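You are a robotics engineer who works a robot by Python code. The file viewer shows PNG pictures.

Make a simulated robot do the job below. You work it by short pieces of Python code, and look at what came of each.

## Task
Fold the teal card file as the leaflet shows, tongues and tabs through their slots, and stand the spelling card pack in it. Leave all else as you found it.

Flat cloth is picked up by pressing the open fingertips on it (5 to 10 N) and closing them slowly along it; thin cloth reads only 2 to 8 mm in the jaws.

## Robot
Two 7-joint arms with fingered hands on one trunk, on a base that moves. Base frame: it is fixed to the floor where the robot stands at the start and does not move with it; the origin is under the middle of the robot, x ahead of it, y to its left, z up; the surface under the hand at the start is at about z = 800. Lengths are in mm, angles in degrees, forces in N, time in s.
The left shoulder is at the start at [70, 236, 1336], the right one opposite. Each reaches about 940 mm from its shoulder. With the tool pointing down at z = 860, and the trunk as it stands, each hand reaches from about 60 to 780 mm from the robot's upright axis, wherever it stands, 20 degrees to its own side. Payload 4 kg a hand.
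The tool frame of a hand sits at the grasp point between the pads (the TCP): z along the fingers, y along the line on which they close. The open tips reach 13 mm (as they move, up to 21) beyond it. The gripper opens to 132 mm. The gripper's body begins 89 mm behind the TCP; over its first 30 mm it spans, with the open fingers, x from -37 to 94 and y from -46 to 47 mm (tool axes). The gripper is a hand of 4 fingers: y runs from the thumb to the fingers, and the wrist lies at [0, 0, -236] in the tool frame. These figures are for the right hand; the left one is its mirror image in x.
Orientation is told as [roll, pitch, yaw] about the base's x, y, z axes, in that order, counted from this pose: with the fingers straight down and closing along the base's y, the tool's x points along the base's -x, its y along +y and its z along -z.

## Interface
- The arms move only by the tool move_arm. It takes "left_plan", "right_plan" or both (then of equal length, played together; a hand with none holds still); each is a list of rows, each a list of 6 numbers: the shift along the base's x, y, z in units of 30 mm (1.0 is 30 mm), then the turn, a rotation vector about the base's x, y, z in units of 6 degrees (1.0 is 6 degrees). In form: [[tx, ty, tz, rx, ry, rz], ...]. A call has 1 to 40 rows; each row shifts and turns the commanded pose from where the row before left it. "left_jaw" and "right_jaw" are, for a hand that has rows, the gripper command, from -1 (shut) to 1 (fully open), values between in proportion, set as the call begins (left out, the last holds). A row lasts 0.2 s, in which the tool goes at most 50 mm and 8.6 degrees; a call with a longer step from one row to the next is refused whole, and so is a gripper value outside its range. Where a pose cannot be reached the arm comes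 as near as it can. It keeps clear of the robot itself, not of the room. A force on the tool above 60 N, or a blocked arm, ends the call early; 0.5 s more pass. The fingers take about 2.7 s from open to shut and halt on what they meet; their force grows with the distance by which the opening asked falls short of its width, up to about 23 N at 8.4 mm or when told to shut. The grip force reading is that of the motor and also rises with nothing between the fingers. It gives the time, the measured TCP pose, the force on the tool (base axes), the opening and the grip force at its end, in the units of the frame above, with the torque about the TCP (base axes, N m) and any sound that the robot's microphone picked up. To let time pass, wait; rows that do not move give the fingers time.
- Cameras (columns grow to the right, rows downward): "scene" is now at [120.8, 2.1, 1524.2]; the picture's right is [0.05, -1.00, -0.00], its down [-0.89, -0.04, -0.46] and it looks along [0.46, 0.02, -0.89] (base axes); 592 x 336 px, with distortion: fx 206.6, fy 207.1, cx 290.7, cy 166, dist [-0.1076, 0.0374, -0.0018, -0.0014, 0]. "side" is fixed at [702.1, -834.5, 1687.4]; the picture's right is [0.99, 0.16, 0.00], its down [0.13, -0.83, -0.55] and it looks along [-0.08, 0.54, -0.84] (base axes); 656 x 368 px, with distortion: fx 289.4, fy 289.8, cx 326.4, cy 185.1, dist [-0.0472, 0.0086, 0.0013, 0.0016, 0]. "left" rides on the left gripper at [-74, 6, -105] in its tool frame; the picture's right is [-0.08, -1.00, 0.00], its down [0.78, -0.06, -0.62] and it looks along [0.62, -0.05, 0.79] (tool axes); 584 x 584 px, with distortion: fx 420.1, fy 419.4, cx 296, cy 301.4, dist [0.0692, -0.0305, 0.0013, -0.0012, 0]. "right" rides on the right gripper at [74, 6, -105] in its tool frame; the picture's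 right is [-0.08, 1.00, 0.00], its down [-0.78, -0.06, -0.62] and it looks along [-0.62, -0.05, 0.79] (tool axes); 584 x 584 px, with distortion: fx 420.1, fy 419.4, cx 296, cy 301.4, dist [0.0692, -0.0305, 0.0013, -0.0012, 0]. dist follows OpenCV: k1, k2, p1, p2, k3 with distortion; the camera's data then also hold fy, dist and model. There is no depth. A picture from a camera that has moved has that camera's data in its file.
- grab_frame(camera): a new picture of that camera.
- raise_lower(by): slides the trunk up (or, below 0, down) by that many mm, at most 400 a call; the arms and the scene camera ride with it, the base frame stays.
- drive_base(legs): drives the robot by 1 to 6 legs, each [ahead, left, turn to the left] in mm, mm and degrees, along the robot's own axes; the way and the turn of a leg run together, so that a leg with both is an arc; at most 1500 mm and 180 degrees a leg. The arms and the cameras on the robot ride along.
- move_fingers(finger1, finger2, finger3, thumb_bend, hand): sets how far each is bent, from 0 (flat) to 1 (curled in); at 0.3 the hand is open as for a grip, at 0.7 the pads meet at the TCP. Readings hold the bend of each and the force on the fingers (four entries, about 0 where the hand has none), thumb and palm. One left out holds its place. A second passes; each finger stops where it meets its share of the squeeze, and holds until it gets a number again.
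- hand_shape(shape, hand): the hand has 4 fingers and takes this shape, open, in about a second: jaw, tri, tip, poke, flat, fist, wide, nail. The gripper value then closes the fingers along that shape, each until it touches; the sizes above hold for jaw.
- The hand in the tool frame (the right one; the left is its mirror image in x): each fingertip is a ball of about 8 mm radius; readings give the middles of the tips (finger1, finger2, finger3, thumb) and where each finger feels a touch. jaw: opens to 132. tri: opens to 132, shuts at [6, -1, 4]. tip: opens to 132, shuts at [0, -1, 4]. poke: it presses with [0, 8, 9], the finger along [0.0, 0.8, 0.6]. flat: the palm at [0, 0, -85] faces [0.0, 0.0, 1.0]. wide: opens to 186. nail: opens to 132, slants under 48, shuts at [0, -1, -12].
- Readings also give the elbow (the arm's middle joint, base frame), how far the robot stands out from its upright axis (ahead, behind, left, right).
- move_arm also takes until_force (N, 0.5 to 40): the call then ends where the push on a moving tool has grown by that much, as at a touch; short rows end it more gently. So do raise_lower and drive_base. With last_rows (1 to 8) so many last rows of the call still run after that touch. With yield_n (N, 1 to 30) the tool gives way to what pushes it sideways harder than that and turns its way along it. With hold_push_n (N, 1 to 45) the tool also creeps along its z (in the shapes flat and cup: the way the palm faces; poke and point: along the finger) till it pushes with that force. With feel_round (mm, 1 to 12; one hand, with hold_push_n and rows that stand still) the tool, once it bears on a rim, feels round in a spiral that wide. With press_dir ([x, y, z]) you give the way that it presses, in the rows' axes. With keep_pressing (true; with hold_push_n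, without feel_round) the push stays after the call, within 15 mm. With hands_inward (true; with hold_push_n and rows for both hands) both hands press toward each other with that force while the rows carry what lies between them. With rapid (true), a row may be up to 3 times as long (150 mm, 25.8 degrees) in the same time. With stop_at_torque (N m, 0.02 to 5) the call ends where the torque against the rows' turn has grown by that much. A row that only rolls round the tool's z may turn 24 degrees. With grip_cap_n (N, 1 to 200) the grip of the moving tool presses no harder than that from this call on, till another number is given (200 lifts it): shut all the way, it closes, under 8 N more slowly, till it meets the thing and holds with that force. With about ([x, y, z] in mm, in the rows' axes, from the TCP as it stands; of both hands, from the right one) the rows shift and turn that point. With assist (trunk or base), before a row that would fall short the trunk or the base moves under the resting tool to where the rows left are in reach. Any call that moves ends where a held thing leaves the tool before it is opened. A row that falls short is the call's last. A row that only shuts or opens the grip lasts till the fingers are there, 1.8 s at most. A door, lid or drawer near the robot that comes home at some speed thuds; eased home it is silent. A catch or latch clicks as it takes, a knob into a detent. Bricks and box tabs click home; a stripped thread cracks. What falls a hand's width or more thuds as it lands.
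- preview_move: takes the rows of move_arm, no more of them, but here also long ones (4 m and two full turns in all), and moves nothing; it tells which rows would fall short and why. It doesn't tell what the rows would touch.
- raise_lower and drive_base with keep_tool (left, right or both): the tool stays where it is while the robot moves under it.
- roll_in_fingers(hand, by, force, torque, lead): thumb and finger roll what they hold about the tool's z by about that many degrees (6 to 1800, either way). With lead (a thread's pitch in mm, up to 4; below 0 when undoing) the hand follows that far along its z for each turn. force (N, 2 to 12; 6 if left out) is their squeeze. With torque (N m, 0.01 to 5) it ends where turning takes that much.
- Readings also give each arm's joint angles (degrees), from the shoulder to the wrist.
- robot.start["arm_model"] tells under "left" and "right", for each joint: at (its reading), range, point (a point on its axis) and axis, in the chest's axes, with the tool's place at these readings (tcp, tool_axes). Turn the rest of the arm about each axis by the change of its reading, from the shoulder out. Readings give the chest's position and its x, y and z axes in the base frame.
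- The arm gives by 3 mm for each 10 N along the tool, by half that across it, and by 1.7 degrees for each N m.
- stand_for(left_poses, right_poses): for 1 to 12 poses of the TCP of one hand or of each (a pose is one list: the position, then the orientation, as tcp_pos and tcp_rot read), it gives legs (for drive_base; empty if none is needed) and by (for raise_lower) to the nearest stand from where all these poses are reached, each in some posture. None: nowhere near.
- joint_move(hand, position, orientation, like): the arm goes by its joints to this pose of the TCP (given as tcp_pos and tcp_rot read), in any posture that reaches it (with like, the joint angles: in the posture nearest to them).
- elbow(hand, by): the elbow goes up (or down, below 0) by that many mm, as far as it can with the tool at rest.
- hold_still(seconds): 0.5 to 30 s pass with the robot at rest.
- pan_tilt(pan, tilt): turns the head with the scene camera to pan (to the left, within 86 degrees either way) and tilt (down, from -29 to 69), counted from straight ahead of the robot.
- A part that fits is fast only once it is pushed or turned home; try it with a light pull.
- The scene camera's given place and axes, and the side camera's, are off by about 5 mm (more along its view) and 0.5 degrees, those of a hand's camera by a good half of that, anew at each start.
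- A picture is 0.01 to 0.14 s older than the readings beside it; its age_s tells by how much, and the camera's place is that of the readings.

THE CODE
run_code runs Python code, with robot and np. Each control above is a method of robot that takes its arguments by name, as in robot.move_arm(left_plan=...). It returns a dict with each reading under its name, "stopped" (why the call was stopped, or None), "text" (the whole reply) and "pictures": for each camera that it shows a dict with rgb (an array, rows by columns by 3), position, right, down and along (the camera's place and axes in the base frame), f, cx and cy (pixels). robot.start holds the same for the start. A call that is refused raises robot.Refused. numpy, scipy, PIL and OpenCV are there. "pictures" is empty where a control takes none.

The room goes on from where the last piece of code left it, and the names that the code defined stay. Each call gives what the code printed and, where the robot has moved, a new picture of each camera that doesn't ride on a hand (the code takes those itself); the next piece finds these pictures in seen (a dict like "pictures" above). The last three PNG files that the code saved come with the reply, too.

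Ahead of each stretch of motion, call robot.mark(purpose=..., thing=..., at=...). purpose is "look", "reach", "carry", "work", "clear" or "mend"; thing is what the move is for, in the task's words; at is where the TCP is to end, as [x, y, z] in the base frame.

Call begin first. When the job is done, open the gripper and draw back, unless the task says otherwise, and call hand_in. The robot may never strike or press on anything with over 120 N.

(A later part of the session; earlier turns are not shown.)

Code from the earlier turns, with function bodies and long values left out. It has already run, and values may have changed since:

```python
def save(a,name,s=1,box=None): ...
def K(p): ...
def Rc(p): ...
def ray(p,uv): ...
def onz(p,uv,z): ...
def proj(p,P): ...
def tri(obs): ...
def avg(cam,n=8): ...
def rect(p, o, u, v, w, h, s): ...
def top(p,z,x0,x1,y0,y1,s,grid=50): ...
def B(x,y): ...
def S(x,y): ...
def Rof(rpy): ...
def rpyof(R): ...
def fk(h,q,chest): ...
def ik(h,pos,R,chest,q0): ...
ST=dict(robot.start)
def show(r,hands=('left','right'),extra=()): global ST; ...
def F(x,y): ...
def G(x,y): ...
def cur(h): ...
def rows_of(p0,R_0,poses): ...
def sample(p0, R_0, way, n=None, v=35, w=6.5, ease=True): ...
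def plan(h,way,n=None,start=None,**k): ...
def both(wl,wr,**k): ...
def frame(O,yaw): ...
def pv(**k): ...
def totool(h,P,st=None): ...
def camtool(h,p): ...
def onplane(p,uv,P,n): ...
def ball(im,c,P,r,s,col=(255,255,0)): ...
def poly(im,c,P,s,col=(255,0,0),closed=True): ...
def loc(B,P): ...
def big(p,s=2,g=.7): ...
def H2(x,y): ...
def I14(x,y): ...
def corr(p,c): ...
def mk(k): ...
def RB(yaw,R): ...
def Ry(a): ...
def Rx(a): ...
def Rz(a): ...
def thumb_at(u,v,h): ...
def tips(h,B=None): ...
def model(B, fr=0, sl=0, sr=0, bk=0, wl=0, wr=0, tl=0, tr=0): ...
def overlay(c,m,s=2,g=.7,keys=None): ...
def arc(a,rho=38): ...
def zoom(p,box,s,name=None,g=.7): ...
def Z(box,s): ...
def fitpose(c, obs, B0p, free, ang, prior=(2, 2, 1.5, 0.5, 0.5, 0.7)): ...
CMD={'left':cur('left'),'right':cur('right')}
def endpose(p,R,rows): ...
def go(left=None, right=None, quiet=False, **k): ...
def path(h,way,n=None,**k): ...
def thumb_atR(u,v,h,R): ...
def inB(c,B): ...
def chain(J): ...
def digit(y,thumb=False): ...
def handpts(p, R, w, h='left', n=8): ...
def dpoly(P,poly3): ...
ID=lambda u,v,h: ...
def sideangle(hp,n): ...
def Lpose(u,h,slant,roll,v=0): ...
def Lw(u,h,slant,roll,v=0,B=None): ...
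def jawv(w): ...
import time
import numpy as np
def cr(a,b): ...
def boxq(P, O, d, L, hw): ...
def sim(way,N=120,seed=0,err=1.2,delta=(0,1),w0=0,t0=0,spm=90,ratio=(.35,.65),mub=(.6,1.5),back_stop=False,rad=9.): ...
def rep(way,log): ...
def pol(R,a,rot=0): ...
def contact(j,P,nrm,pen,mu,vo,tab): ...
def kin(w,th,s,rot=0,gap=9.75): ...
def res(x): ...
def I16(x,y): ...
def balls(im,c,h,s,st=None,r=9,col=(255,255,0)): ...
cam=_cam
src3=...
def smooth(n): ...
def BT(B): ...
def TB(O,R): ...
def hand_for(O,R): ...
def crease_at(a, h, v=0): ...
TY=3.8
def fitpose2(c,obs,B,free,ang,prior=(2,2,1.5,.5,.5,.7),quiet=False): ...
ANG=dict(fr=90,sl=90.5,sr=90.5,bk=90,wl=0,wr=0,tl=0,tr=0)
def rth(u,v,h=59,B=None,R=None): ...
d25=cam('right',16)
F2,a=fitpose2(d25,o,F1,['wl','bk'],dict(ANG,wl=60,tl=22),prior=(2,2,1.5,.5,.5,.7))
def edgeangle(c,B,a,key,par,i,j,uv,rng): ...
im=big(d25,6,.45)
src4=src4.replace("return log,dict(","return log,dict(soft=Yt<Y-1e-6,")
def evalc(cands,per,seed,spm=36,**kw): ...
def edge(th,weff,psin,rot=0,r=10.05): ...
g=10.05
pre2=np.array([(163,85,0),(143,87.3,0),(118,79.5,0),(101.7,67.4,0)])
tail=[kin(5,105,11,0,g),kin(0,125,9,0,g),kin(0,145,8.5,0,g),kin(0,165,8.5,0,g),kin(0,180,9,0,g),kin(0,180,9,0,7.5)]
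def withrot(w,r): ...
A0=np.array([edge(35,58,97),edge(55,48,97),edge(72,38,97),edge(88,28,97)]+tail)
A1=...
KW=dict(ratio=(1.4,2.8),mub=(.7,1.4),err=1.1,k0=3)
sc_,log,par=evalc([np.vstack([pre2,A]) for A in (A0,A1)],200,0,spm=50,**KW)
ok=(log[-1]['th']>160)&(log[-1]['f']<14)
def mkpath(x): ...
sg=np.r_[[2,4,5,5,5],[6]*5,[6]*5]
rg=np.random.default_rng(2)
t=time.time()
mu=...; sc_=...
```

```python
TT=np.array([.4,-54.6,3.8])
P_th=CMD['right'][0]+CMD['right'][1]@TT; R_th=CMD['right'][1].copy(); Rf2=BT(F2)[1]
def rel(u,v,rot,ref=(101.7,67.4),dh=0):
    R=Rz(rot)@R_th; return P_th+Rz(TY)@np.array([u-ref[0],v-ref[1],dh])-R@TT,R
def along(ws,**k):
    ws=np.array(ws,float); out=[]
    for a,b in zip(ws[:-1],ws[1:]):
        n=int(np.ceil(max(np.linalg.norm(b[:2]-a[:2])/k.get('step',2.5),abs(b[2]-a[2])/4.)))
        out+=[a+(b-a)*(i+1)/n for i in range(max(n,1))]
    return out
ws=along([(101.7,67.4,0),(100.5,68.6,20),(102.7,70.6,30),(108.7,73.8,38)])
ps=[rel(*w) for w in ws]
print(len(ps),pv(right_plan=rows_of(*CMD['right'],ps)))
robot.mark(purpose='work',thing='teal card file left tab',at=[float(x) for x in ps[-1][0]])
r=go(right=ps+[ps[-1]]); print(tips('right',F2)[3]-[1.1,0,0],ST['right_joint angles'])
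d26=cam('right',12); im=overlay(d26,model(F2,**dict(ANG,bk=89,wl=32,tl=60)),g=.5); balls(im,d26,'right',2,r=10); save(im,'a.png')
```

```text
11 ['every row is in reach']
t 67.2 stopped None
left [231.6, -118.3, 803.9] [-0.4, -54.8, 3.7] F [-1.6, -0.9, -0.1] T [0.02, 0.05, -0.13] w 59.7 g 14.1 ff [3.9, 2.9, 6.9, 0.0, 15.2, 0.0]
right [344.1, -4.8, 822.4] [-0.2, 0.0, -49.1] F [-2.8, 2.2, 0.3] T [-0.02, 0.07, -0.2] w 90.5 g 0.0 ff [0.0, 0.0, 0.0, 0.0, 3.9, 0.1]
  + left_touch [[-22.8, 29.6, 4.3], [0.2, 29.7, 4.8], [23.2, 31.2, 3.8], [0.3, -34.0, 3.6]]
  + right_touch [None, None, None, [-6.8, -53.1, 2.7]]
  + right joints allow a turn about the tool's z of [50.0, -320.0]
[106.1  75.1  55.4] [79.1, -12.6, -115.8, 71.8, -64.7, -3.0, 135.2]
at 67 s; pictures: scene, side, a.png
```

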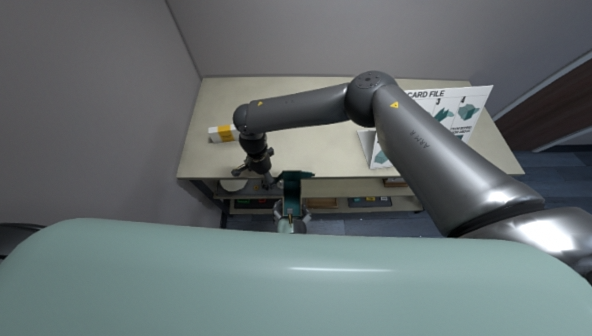

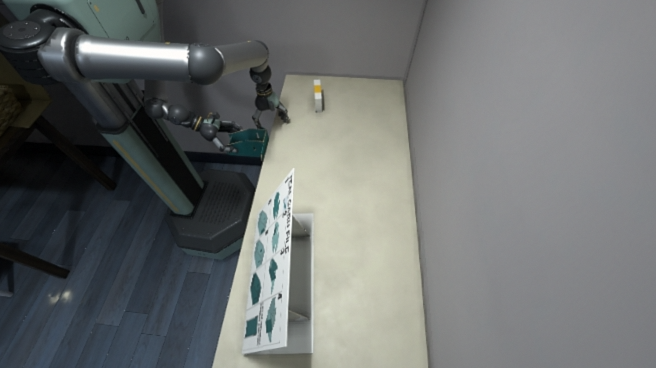

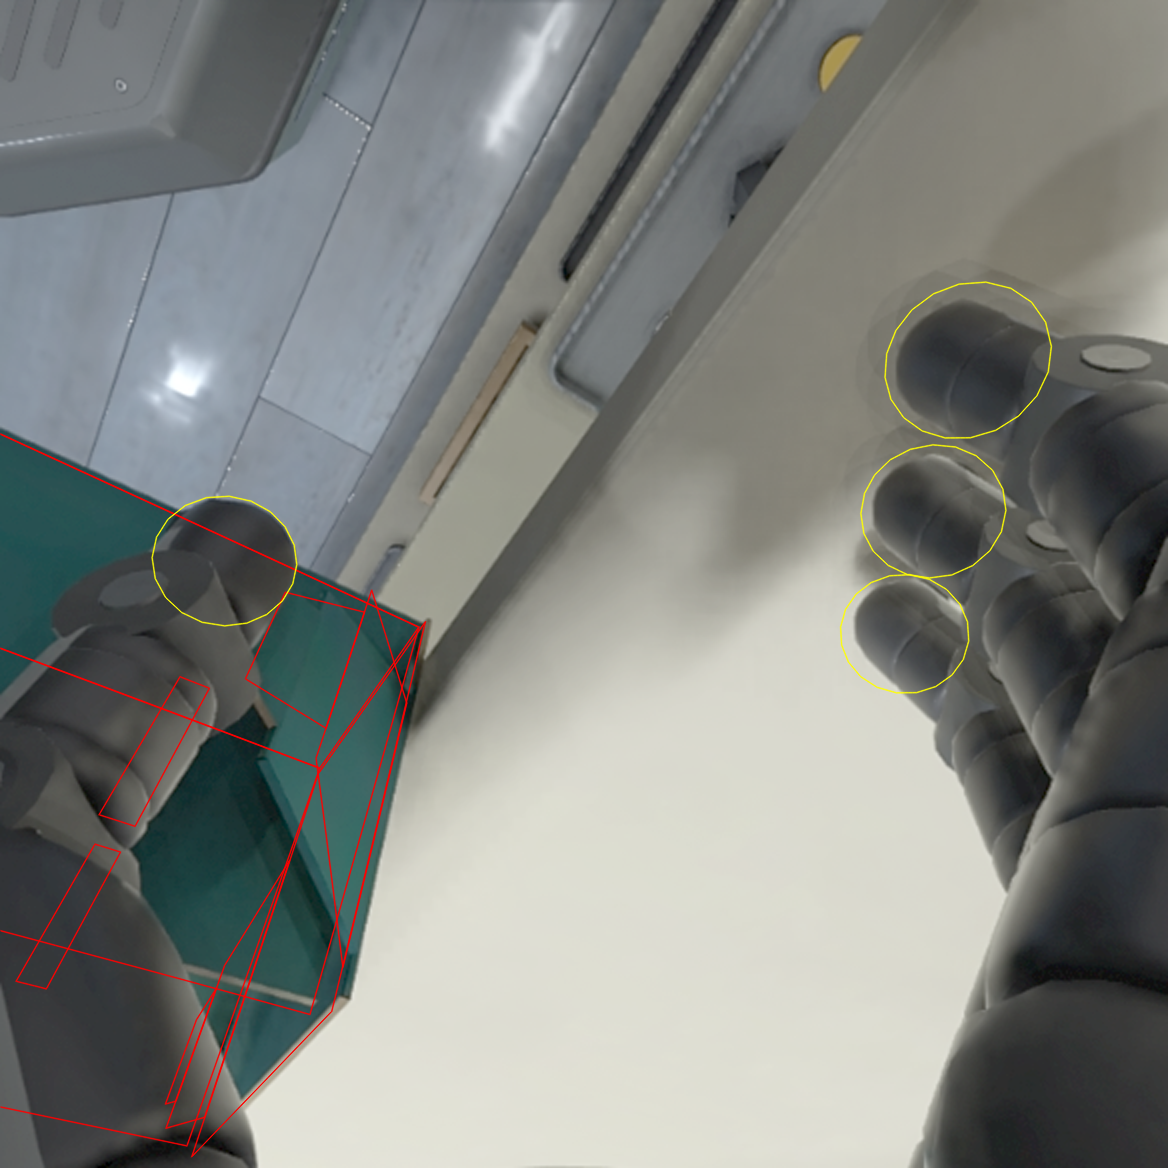

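```python
d26=cam('right',16); zoom(d26,(50,250,270,560),4,'a.png',.45); print(ST['right_fingertips'])
s26=avg('scene',12); zoom(s26,(255,145,325,215),10,'b.png',.7)
```

```text
[[23.4, 53.0, 6.4], [0.1, 52.7, 6.1], [-23.5, 52.0, 5.4], [0.2, -55.0, 4.0]]
at 67 s; pictures: a.png, b.png
```

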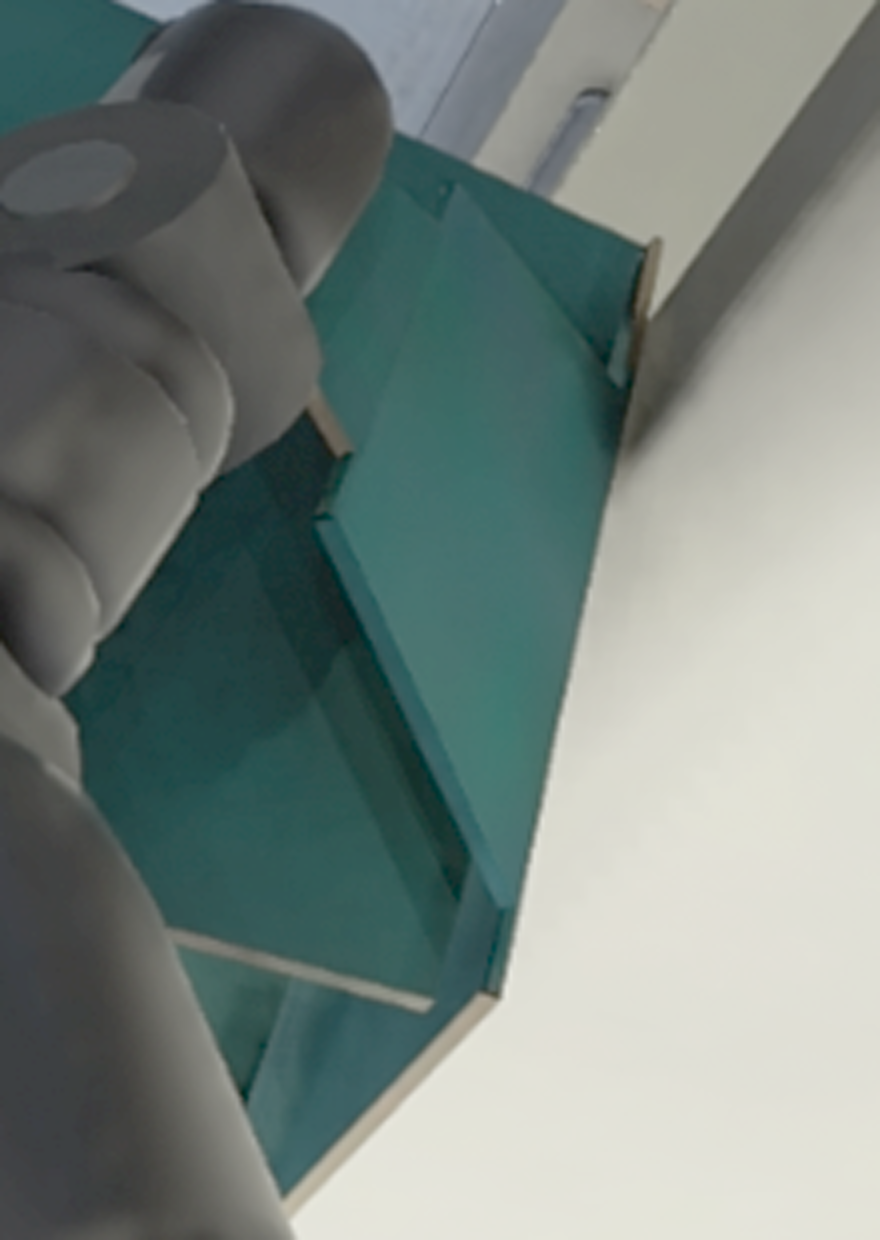

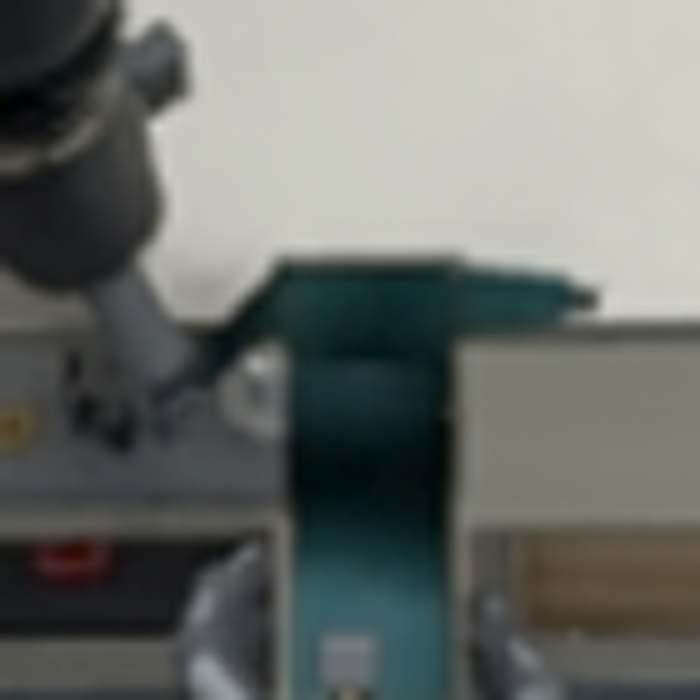

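```python
z=Z((50,250,270,560),4)
o=[('wingL',2,z(322,515)),('wingL',1,z(450,183)),('wingL',3,z(503,908)),('tabL',3,z(347,453)),('sideL',4,z(431,1006)),('back',1,z(490,993)),('back',0,z(657,240)),('wingL',0,z(620,390))]
F3,a=fitpose2(d26,o,F2,['wl','bk'],dict(ANG,wl=46,tl=15,bk=88),prior=(1.5,1.5,1.,.4,.5,.6))
for t in (0,10,20,30,40):
    m=model(F3,**dict(a,tl=t)); P=proj(d26,m['tabL']); P=(P-np.array([50,250])+.5)*4-.5
    print(t,P.ravel(),'top slope %.2f bottom slope %.2f'%((P[3,1]-P[2,1])/(P[3,0]-P[2,0]),(P[0,1]-P[1,1])/(P[0,0]-P[1,0])), loc(F3,m['tabL'][1]))
print('seen: top',(453-397)/(347-312),'bottom',(220-182)/(438-392))
print(tips('right',F3)[3], loc(F3,model(F3,**a)['wingL'][0:4:3]))
p,R=cur('right'); print('touch',loc(F3,p+R@np.array(ST['right_touch'][3])), BT(F3)[1].T@np.array(ST['right_contact_force']))
```

```text
pose d [ 0.6 -0.7 -2.6 -0.1 -0.  -0. ] {'wl': 46.2, 'bk': 88.4} res [0.7 0.2 1.1 0.4 1.5 1.4 1.2 1.5]
0 [433.4 225.7 356.1 130.6 277.2 298.3 345.6 454. ] top slope 2.27 bottom slope 1.23 [113.5  71.9  49.6]
10 [433.4 225.7 331.3 137.5 249.3 305.8 345.6 454. ] top slope 1.54 bottom slope 0.86 [112.   70.1  49.7]
20 [433.4 225.7 309.6 148.  225.1 316.8 345.6 454. ] top slope 1.14 bottom slope 0.63 [110.9  68.1  49.7]
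30 [433.4 225.7 291.8 161.4 205.5 330.9 345.6 454. ] top slope 0.88 bottom slope 0.45 [110.2  65.9  49.7]
40 [433.4 225.7 278.5 177.5 191.  347.7 345.6 454. ] top slope 0.69 bottom slope 0.31 [109.8  63.6  49.7]
seen: top 1.6 bottom 0.8260869565217391
[106.7  75.8  58.2] [[151.4  35.   29.1]
 [153.   35.   89.1]]
touch [112.4  71.4  59.5] [-2.7  2.4  0.3]
at 67 s; pictures: none, as the robot has not moved
```

```python
src5=src4.replace("k=3. if j<2 else 12.","k=kb if j<2 else 12.").replace("psoft=.5):","psoft=.5,kb=1.6):").replace("(11+(ii%7))/kt","(12+2*(ii%7))/kt")
exec(src5)
def evalc(cands,per,seed,spm=36,**kw):
    WV=np.repeat(np.array(cands).transpose(1,2,0),per,axis=2)
    log,par=simv(WV,per=per,N=WV.shape[2],seed=seed,back_stop=True,spm=spm,rad=10.,delta=(0,0),**kw)
    ok=(log[-1]['th']>155)&(log[-1]['f']<14)
    return ok.reshape(len(cands),per).mean(1),log,par
pre3=np.array([(164,85,0),(143,87.8,0),(118,80,0),(101.7,67.9,0),(99.7,69.4,20),(100.7,71.8,30),(105.1,75.8,37)])
tail=[(137,76,37),(138.5,72.5,37),(140,69.4,37),(142,66,37),(144,66,37)]
C0=np.array([(108,73.5,37),(112,71.5,37),(117,72,37),(127,75.5,37)]+tail)
C1=np.array([(109,74.5,37),(114,74,37),(120,74.5,37),(129,76.5,37)]+tail)
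C2=np.array([(107,72,37),(110,68,37),(115,68,37),(127,74,37)]+tail)
KW=dict(ratio=(1.8,2.8),mub=(.8,1.4),err=1.1,k0=6)
sc_,log,par=evalc([np.vstack([pre3,A]) for A in (C0,C1,C2)],150,0,spm=45,**KW); print(sc_)
ok=(log[-1]['th']>155)&(log[-1]['f']<14)
for i,A in enumerate((C0,C1,C2)):
    sl=slice(150*i,150*i+150); print('soft',ok[sl][par['soft'][sl]].mean(),'stiff',ok[sl][~par['soft'][sl]].mean())
    rep(np.vstack([pre3,A])[6:],[{k:v[sl] for k,v in L.items()} for L in log[6:]])
```

```text
[1.  0.9 1. ]
soft 0.9733333333333334 stiff 0.9466666666666667
[105.1  75.8  37. ] w   47.3   48.3   48.8 | th    5.3    7.0   11.2 | tip u  109.7  109.8  109.9 v   69.1   69.1   69.2 | s   20.9   20.9   21.0 | in 0.00 f 3.4
[108.   73.5  37. ] w   34.2   38.6   42.7 | th   34.4   47.6   63.7 | tip u  110.5  112.4  114.9 v   65.5   66.9   68.3 | s   17.2   18.2   19.5 | in 0.00 f 6.7
[112.   71.5  37. ] w   28.7   31.7   34.7 | th   63.3   77.2   86.1 | tip u  115.0  117.1  119.4 v   63.3   64.9   66.7 | s   15.0   15.9   17.4 | in 0.00 f 6.8
[117.  72.  37.] w   21.3   23.7   26.3 | th   83.0   93.1  100.8 | tip u  120.6  122.6  124.6 v   64.0   65.6   67.7 | s   14.4   15.4   16.9 | in 0.00 f 6.8
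[127.   75.5  37. ] w    4.2    7.3    9.9 | th   96.0  105.1  112.8 | tip u  131.7  133.3  134.9 v   67.7   69.6   72.1 | s   15.2   16.9   18.8 | in 0.00 f 6.8
[137.  76.  37.] w   -1.6   -1.0   -0.6 | th  111.9  121.0  130.6 | tip u  139.1  139.9  141.2 v   66.5   68.4   70.4 | s   10.2   11.9   13.5 | in 0.00 f 6.9
[138.5  72.5  37. ] w   -1.7   -0.9   -0.4 | th  127.4  137.2  148.6 | tip u  140.9  142.3  144.0 v   63.7   65.4   67.2 | s    8.6   10.7   12.3 | in 0.00 f 7.5
[140.   69.4  37. ] w   -1.7   -0.9   -0.3 | th  142.3  153.3  165.2 | tip u  143.2  145.0  147.4 v   62.2   63.2   64.7 | s    8.0   10.3   11.9 | in 0.00 f 7.8
[142.  66.  37.] w   -2.1   -1.2   -0.6 | th  159.5  169.5  180.8 | tip u  146.3  148.9  151.3 v   61.7   62.0   62.7 | s    8.4   10.7   12.5 | in 0.00 f 7.9
[144.  66.  37.] w   -2.9   -2.1   -1.4 | th  164.5  176.1  188.9 | tip u  147.9  150.6  153.7 v   61.7   61.8   62.3 | s    7.3    9.7   11.6 | in 0.00 f 8.4
soft 0.92 stiff 0.8533333333333334
[105.1  75.8  37. ] w   47.3   48.3   48.8 | th    5.3    7.0   11.2 | tip u  109.7  109.8  109.9 v   69.1   69.1   69.2 | s   20.9   20.9   21.0 | in 0.00 f 3.4
[109.   74.5  37. ] w   32.3   36.7   40.7 | th   35.5   48.2   64.0 | tip u  111.6  113.5  116.1 v   66.6   68.1   69.5 | s   17.4   18.3   19.6 | in 0.00 f 6.9
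[114.  74.  37.] w   24.6   27.3   30.5 | th   60.8   75.2   84.5 | tip u  117.1  119.3  121.5 v   65.9   67.8   70.1 | s   16.2   16.9   18.6 | in 0.00 f 7.0
[120.   74.5  37. ] w   15.0   17.9   20.4 | th   83.3   92.5  100.4 | tip u  124.0  125.9  127.7 v   66.6   68.4   70.9 | s   15.5   16.6   18.6 | in 0.00 f 7.0
[129.   76.5  37. ] w    0.9    3.7    6.4 | th   91.8  104.5  112.5 | tip u  133.9  135.4  137.2 v   68.8   70.8   73.5 | s   15.8   17.5   19.5 | in 0.00 f 7.0
[137.  76.  37.] w   -1.6   -1.0   -0.5 | th   48.6  120.6  130.3 | tip u  139.1  140.0  141.5 v   66.5   68.4   83.9 | s    9.6   11.8   13.2 | in 0.00 f 7.1
[138.5  72.5  37. ] w   -1.7   -0.9   -0.3 | th   56.3  136.8  148.3 | tip u  140.9  142.3  143.9 v   63.8   65.5   82.4 | s    7.9   10.5   12.2 | in 0.00 f 7.5
[140.   69.4  37. ] w   -1.7   -0.8   -0.2 | th   58.4  152.4  164.7 | tip u  143.0  145.0  147.4 v   62.2   63.3   81.6 | s    5.7   10.2   11.7 | in 0.00 f 7.8
[142.  66.  37.] w   -2.1   -1.1   -0.5 | th   58.5  169.1  180.0 | tip u  146.0  148.7  151.2 v   61.7   62.0   82.0 | s    2.6   10.5   12.3 | in 0.00 f 7.8
[144.  66.  37.] w   -2.9   -2.0   -1.2 | th   58.5  174.7  188.2 | tip u  146.8  150.5  153.5 v   61.7   61.8   82.1 | s    1.1    9.3   11.4 | in 0.00 f 8.3
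soft 0.9866666666666667 stiff 0.96
[105.1  75.8  37. ] w   47.3   48.3   48.8 | th    5.3    7.0   11.2 | tip u  109.7  109.8  109.9 v   69.1   69.1   69.2 | s   20.9   20.9   21.0 | in 0.00 f 3.4
[107.  72.  37.] w   36.4   40.3   44.1 | th   38.0   50.5   63.4 | tip u  109.6  111.4  113.8 v   64.0   65.3   66.6 | s   16.7   17.7   19.1 | in 0.00 f 6.5
[110.  68.  37.] w   33.6   36.4   39.9 | th   69.0   80.9   89.7 | tip u  112.6  115.1  117.2 v   59.7   61.1   63.0 | s   13.6   14.5   16.1 | in 0.00 f 6.5
[115.  68.  37.] w   27.1   29.6   32.2 | th   90.6   99.2  106.5 | tip u  118.3  120.4  122.6 v   60.0   61.4   63.1 | s   12.7   13.3   14.8 | in 0.00 f 6.5
[127.  74.  37.] w    5.2    8.3   11.1 | th  102.8  110.8  118.9 | tip u  131.6  133.2  134.9 v   66.3   68.1   70.3 | s   14.1   16.0   17.8 | in 0.00 f 6.5
[137.  76.  37.] w   -1.6   -1.0   -0.7 | th  112.4  121.1  130.6 | tip u  139.1  139.9  141.0 v   66.5   68.3   70.3 | s   10.2   12.0   13.5 | in 0.00 f 6.8
[138.5  72.5  37. ] w   -1.7   -0.9   -0.4 | th  127.4  137.3  148.6 | tip u  140.9  142.3  143.9 v   63.7   65.4   67.2 | s    8.8   10.7   12.4 | in 0.00 f 7.5
[140.   69.4  37. ] w   -1.7   -0.9   -0.3 | th  142.4  153.5  165.2 | tip u  143.2  145.1  147.4 v   62.2   63.2   64.7 | s    8.2   10.3   12.0 | in 0.00 f 7.8
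[142.  66.  37.] w   -2.1   -1.3   -0.7 | th  159.6  169.5  180.8 | tip u  146.4  148.9  151.3 v   61.7   62.0   62.7 | s    8.7   10.8   12.5 | in 0.00 f 7.9
[144.  66.  37.] w   -2.9   -2.1   -1.4 | th  164.5  176.3  188.9 | tip u  148.0  150.7  153.7 v   61.7   61.8   62.3 | s    7.6    9.8   11.6 | in 0.00 f 8.4
at 67 s; pictures: none, as the robot has not moved
```

```python
P_th=CMD['right'][0]+CMD['right'][1]@TT+np.array([0,0,1.5]); R_th=CMD['right'][1].copy()
REF=(105.1,75.8)
ws=along([(105.1,75.8,0),(107.5,72.5,0),(111.5,69.5,0),(116,70,0)],step=2.2)
ps=[rel(*w,ref=REF) for w in ws]
robot.mark(purpose='work',thing='teal card file left tab',at=[float(x) for x in ps[-1][0]])
r=go(right=ps+[ps[-1]],until_force=10); print(tips('right',F3)[3]-[1.6,0,0])
d27=cam('right',12); im=overlay(d27,model(F3,**dict(ANG,bk=88.4,wl=27,tl=95)),g=.5); balls(im,d27,'right',2,r=10); save(im,'b.png',.8); zoom(d27,(50,250,270,560),4,'a.png',.45)
```

```text
t 69.2 stopped None
left [232.2, -118.4, 803.9] [-0.5, -54.8, 3.8] F [-1.1, -1.8, 0.5] T [-0.01, 0.04, -0.09] w 60.2 g 13.6 ff [4.2, 3.2, 6.8, 0.0, 15.1, 0.0]
right [357.1, -13.0, 824.1] [0.3, -0.1, -48.7] F [-0.3, 0.1, -0.3] T [-0.01, 0.0, -0.03] w 90.4 g 0.1 ff [0.0, 0.0, 0.0, 0.0, 0.5, 0.0]
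  + left_touch [[-22.6, 29.6, 4.3], [0.3, 30.8, 4.5], [22.9, 30.9, 3.7], [0.7, -34.6, 3.6]]
  + right_touch [None, None, None, [-8.1, -50.7, 2.2]]
  + right joints allow a turn about the tool's z of [50.0, -320.0]
[118.5  67.4  59. ]
at 69 s; pictures: scene, side, b.png, a.png
```

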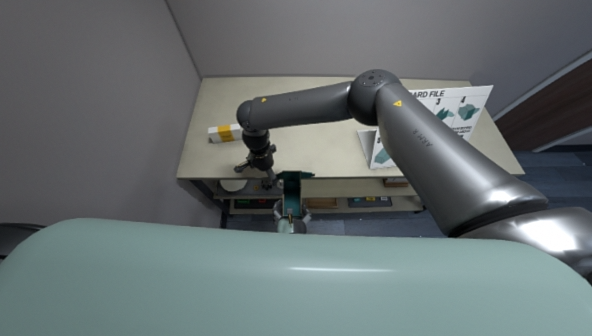

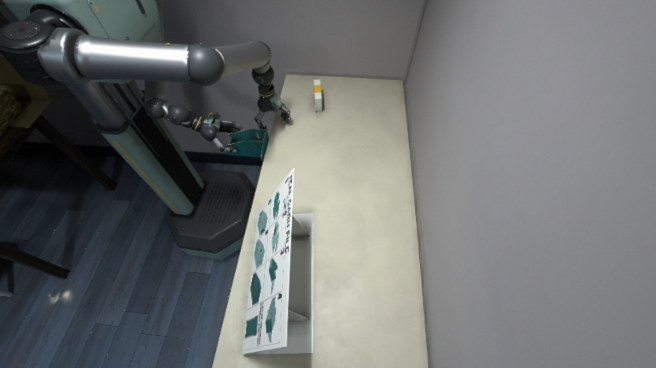

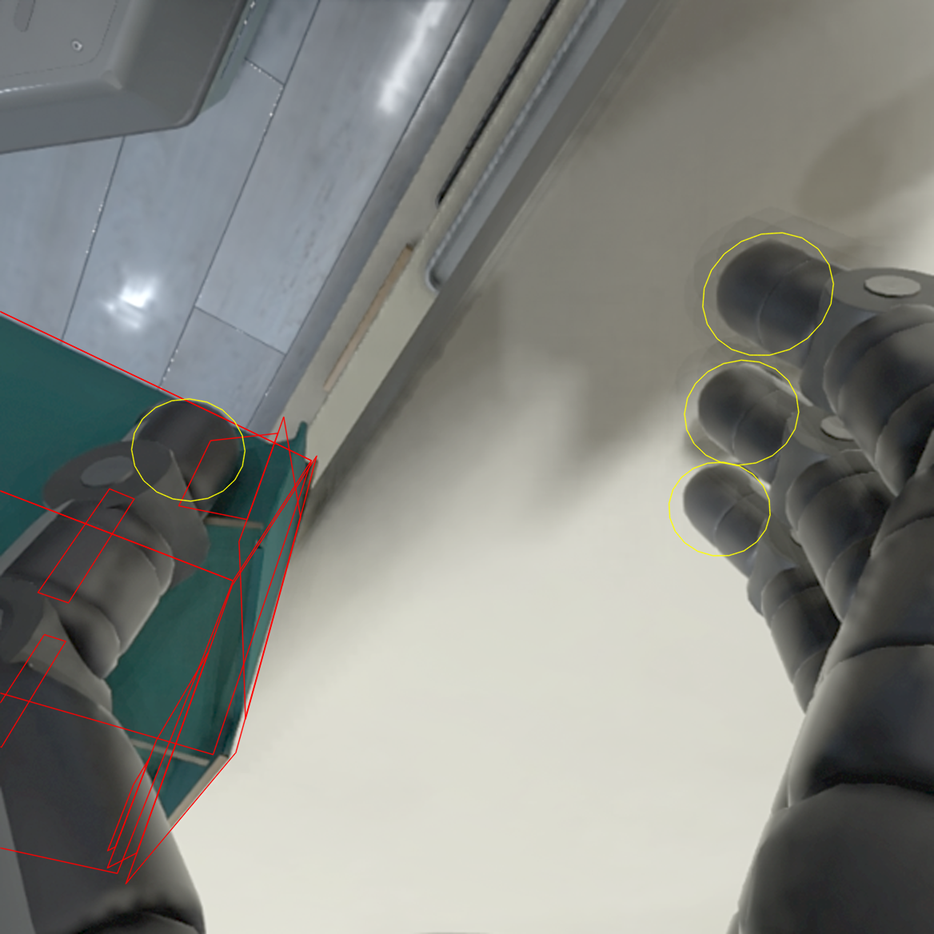

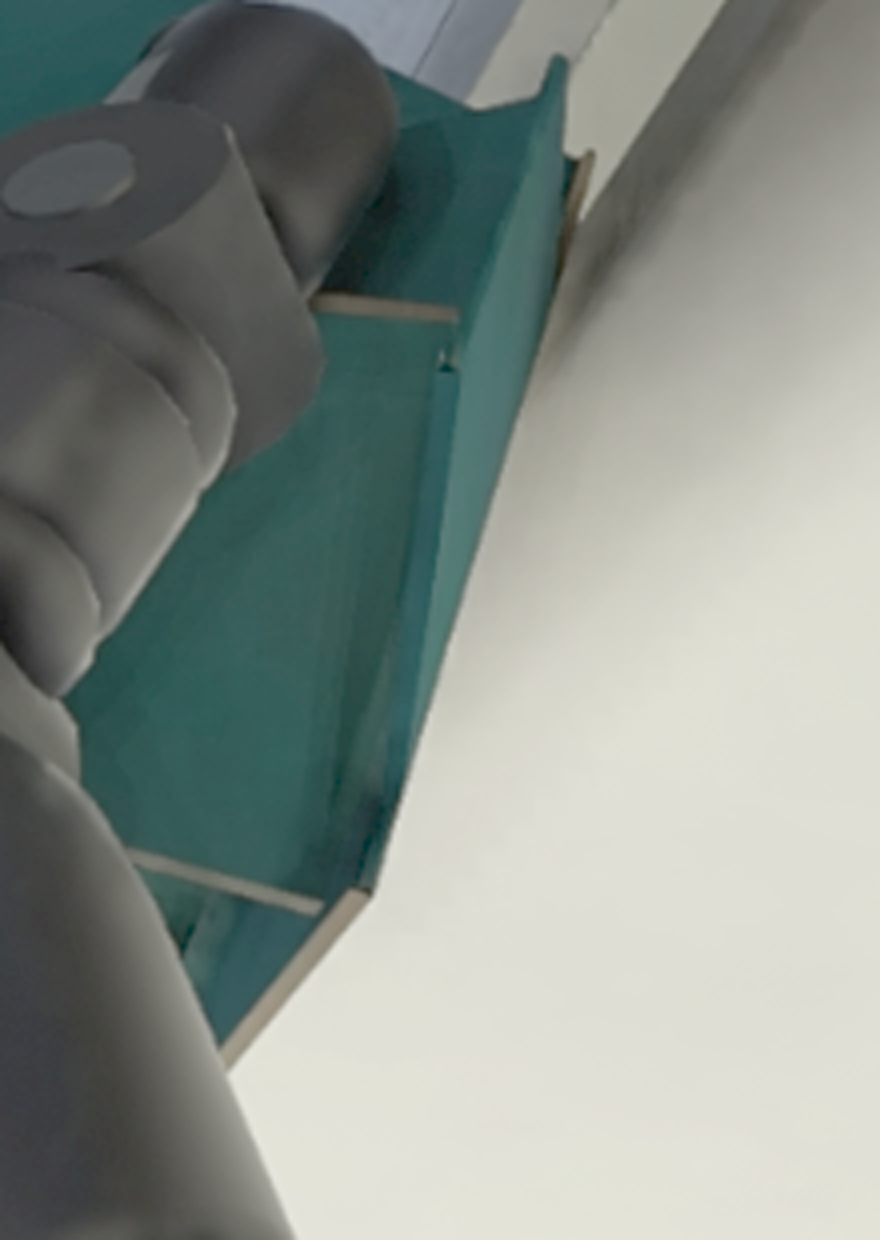

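```python
o=[('wingL',2,z(447,370)),('wingL',1,z(559,56)),('tabL',3,z(457,314)),('sideL',4,z(319,908)),('back',1,z(362,890)),('back',0,z(589,151))]
F4,a=fitpose2(d27,o,F3,['wl','bk'],dict(ANG,wl=23,tl=100,bk=89),prior=(2,2,1.,.4,.5,.6))
for t in (80,90,100,110,120):
    m=model(F4,**dict(a,tl=t)); P=proj(d27,m['tabL']); P=(P-np.array([50,250])+.5)*4-.5
    print(t,P.ravel(),'top slope %.2f bottom slope %.2f'%((P[3,1]-P[2,1])/(P[3,0]-P[2,0]),(P[0,1]-P[1,1])/(P[0,0]-P[1,0])), loc(F4,m['tabL'][1]))
print('seen: top',(314-301)/(457-315),'bottom',(98-126)/(540-402))
print(tips('right',F4)[3], loc(F4,model(F4,**a)['wingL'][0:4:3]))
p,R=cur('right'); print('touch',loc(F4,p+R@np.array(ST['right_touch'][3])))
```

```text
pose d [-0.1 -0.6  1.1  0.1 -0.3  0. ] {'wl': 19.8, 'bk': 89.2} res [0.3 0.9 2.2 1.2 1.1 0.4]
80 [541.7  98.6 374.6  66.6 294.3 226.5 465.6 313.9] top slope 0.51 bottom slope 0.19 [124.6  70.4  49. ]
90 [541.7  98.6 371.6  88.4 291.7 249.4 465.6 313.9] top slope 0.37 bottom slope 0.06 [125.2  68.1  49. ]
100 [541.7  98.6 373.6 110.7 294.9 272.8 465.6 313.9] top slope 0.24 bottom slope -0.07 [126.2  66.   49. ]
110 [541.7  98.6 380.5 132.8 303.5 295.9 465.6 313.9] top slope 0.11 bottom slope -0.21 [127.5  64.1  48.9]
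120 [541.7  98.6 391.9 154.  317.1 318.  465.6 313.9] top slope -0.03 bottom slope -0.37 [129.1  62.5  48.9]
seen: top 0.09154929577464789 bottom -0.2028985507246377
[120.3  68.   58. ] [[151.   35.   29.1]
 [151.9  35.   89.1]]
touch [128.   63.3  60.2]
at 69 s; pictures: none, as the robot has not moved
```

```python
P_th=CMD['right'][0]+CMD['right'][1]@TT; R_th=CMD['right'][1].copy()
REF=(119.5,68.)
ws=along([(119.5,68,0),(128,72.5,0),(135,74.3,0),(138,72,0),(139.8,69.2,0),(141.5,66.5,0)],step=3)
ps=[rel(*w,ref=REF) for w in ws]
robot.mark(purpose='work',thing='teal card file left tab',at=[float(x) for x in ps[-1][0]])
r=go(right=ps+[ps[-1]],until_force=7); print(tips('right',F4)[3]-[.8,0,0])
d28=cam('right',12); im=overlay(d28,model(F4,**dict(ANG,bk=89.2,wl=0,tl=175)),g=.5); balls(im,d28,'right',2,r=10); save(im,'b.png',.8); zoom(d28,(0,220,220,530),4,'a.png',.45)
```

```text
t 72.3 stopped None
left [231.8, -118.3, 804.0] [-0.3, -54.7, 3.8] F [-1.9, -2.2, -0.3] T [0.03, 0.05, -0.13] w 60.2 g 13.8 ff [4.1, 3.0, 6.7, 0.0, 15.0, 0.0]
right [378.7, -10.0, 825.0] [0.2, -0.2, -48.9] F [-2.6, 1.4, -0.6] T [0.02, 0.0, -0.12] w 90.5 g 0.1 ff [0.0, 0.0, 0.1, 0.0, 2.5, 0.0]
  + left_touch [[-22.9, 29.5, 3.8], [-0.1, 30.2, 5.7], [23.2, 30.9, 3.8], [-0.2, -34.6, 4.6]]
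  + right_touch [None, None, None, [-6.5, -49.0, 4.2]]
  + right joints allow a turn about the tool's z of [60.0, -320.0]
[141.1  69.8  58.7]
at 72 s; pictures: scene, side, b.png, a.png
```

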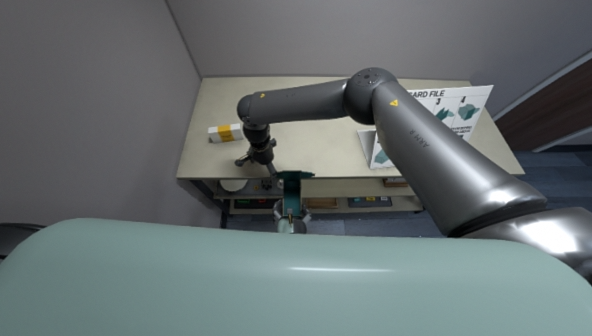

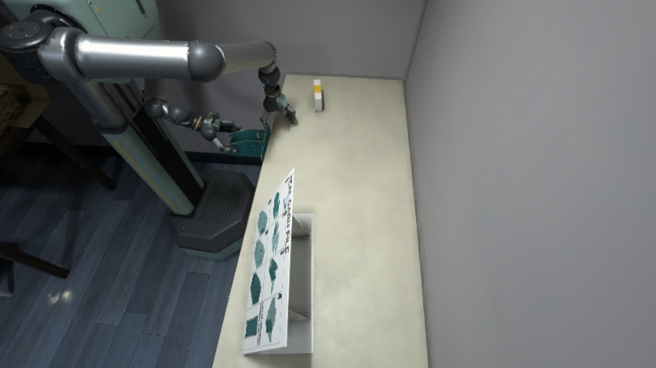

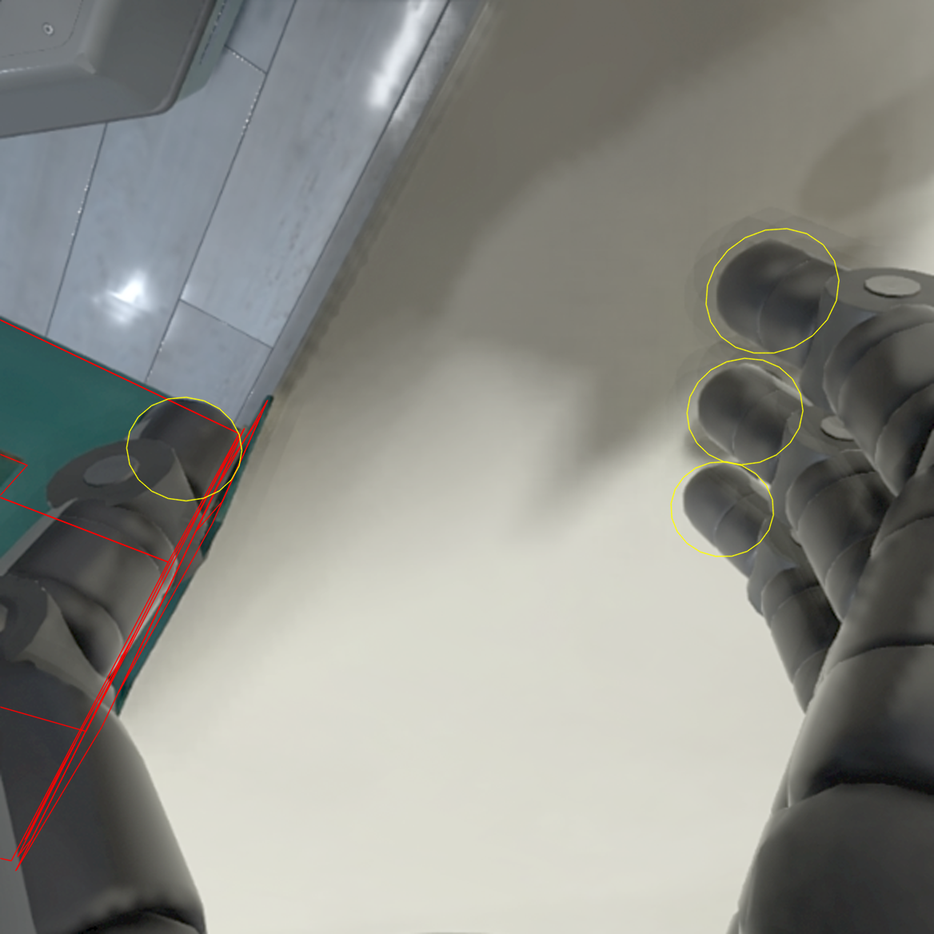

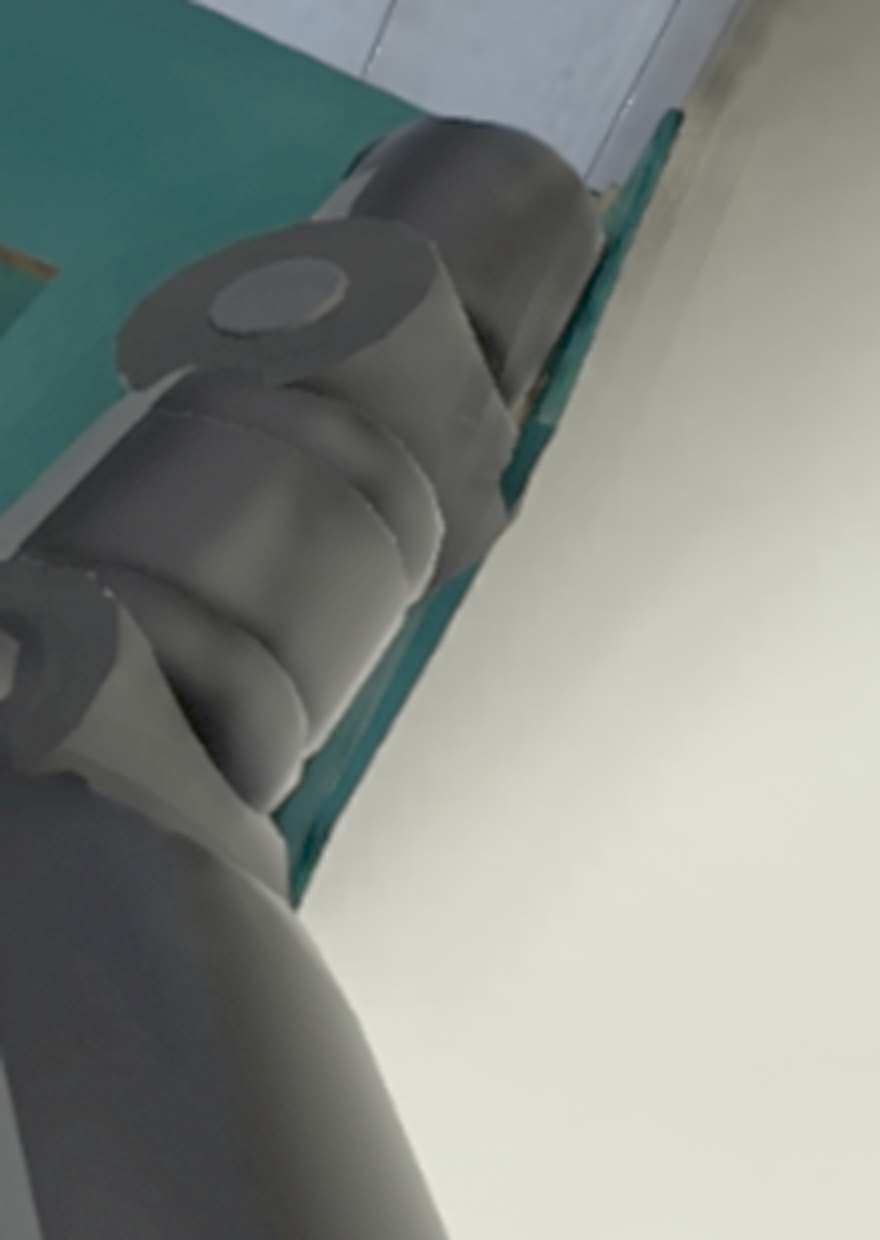

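```python
P_th=CMD['right'][0]+CMD['right'][1]@TT; R_th=CMD['right'][1].copy()
REF=(141.1,69.8)
ws=[(141.1,67.5,0),(141.2,65.3,0),(141.2,65,0),(138,68,0),(133,73,-2),(127,80,-7),(123,88,-13),(124,95,-19),(127,98,-23),(127,98,-23)]
ps=[rel(*w,ref=REF) for w in ws]
robot.mark(purpose='work',thing='teal card file left tab',at=[float(x) for x in ps[-1][0]])
r=go(right=ps); print(tips('right',F4)[3]-[.8,0,0])
d29=cam('right',12); im=overlay(d29,model(F4,**dict(ANG,bk=89.2,wl=15,tl=95)),g=.5); save(im,'b.png',.8); zoom(d29,(90,250,310,560),4,'a.png',.45)
```

```text
t 74.5 stopped None
left [232.2, -118.2, 803.8] [-0.4, -54.8, 3.9] F [-0.5, -0.3, -0.1] T [0.03, 0.0, -0.04] w 60.2 g 14.0 ff [4.3, 3.2, 6.8, 0.1, 14.7, 0.0]
right [374.0, -4.5, 825.0] [0.0, -0.1, -71.5] F [0.4, -0.2, -0.6] T [0.04, 0.04, 0.0] w 90.5 g 0.2 ff [0.0, 0.1, 0.0, 0.0, 0.0, 0.1]
  + left_touch [[-23.5, 29.7, 3.8], [-0.6, 29.9, 4.8], [23.1, 30.7, 3.8], [-0.3, -35.4, 4.4]]
  + right joints allow a turn about the tool's z of [30.0, -340.0]
[127.5  94.6  58.9]
at 75 s; pictures: scene, side, b.png, a.png
```

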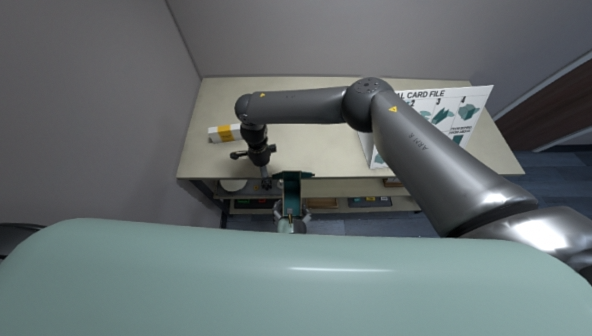

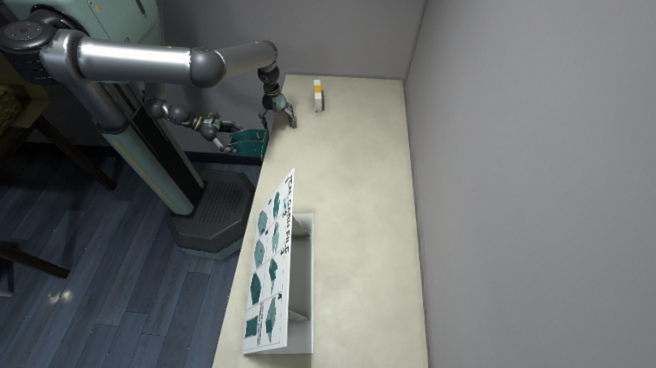

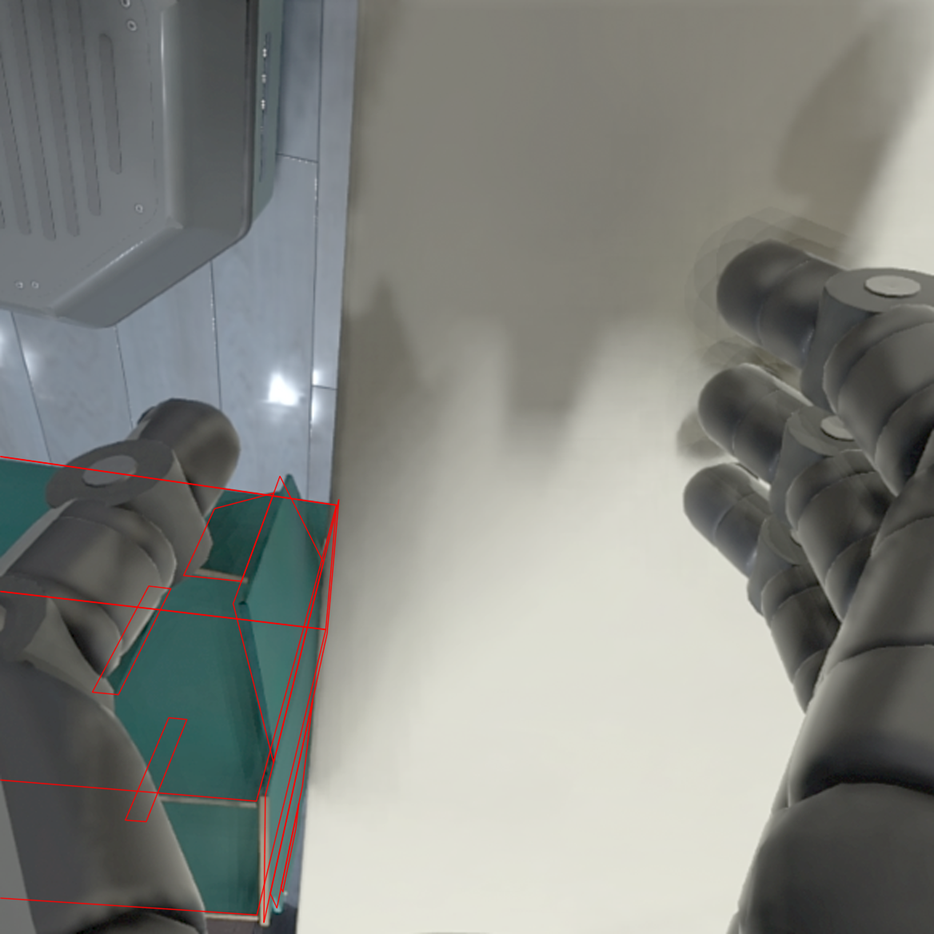

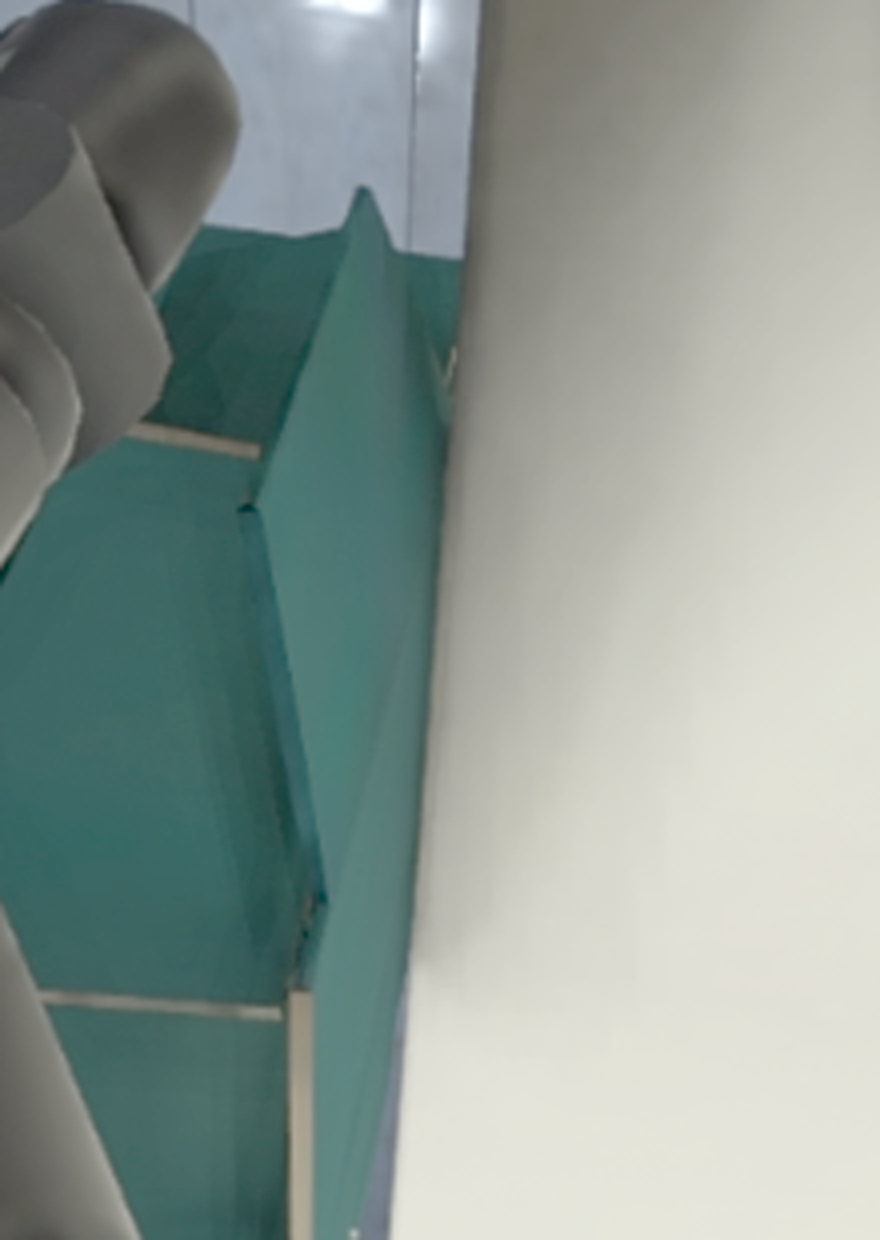

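```python
z=Z((90,250,310,560),4)
o=[('wingL',2,z(248,508)),('wingL',1,z(363,188)),('tabL',3,z(259,452)),('sideL',4,z(281,1014)),('back',1,z(300,992)),('wingL',3,z(318,900)),('sideR',4,I16(259,919)),('back',2,I16(265,924))]
F5,a=fitpose2(d29,o,F4,['wl','bk'],dict(ANG,wl=12,tl=90,bk=89.3),prior=(2,2,1.,.4,.5,.6))
for t in (80,85,90,95,100,110):
    m=model(F5,**dict(a,tl=t)); P=proj(d29,m['tabL']); P=(P-np.array([90,250])+.5)*4-.5
    print(t,'top slope %.2f bottom slope %.2f'%((P[3,1]-P[2,1])/(P[3,0]-P[2,0]),(P[0,1]-P[1,1])/(P[0,0]-P[1,0])))
print('seen: top',(452-430)/(259-140),'bottom',(229-238)/(341-292))
print(tips('right',F5)[3], loc(F5,model(F5,**a)['wingL'][0:4:3]))
for t in (85,90,95,100):
    for w in np.arange(60,90,.25):
        T=model(ID,**dict(a,wl=w,tl=t))['tabL']
        if T[1,1]<32.75: print(t,w,T[1],T[2]); break
```

```text
pose d [ 0.6  0.6  0.7 -0.1 -0.1  0.6] {'wl': 11.4, 'bk': 89.4} res [0.4 0.4 1.9 1.7 0.4 2.4 1.  0.5]
80 top slope 0.32 bottom slope -0.02
85 top slope 0.26 bottom slope -0.09
90 top slope 0.20 bottom slope -0.15
95 top slope 0.14 bottom slope -0.22
100 top slope 0.08 bottom slope -0.29
110 top slope -0.06 bottom slope -0.45
seen: top 0.18487394957983194 bottom -0.1836734693877551
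[128.7  94.2  58.3] [[150.9  35.   29.1]
 [151.5  35.   89.1]]
85 75.25 [107.9  32.7  49. ] [108.1  32.7  69.8]
90 74.75 [109.   32.7  49. ] [109.2  32.7  69.8]
95 74.5 [110.1  32.6  49. ] [110.3  32.6  69.8]
100 74.25 [111.2  32.6  49. ] [111.5  32.6  69.8]
at 75 s; pictures: none, as the robot has not moved
```

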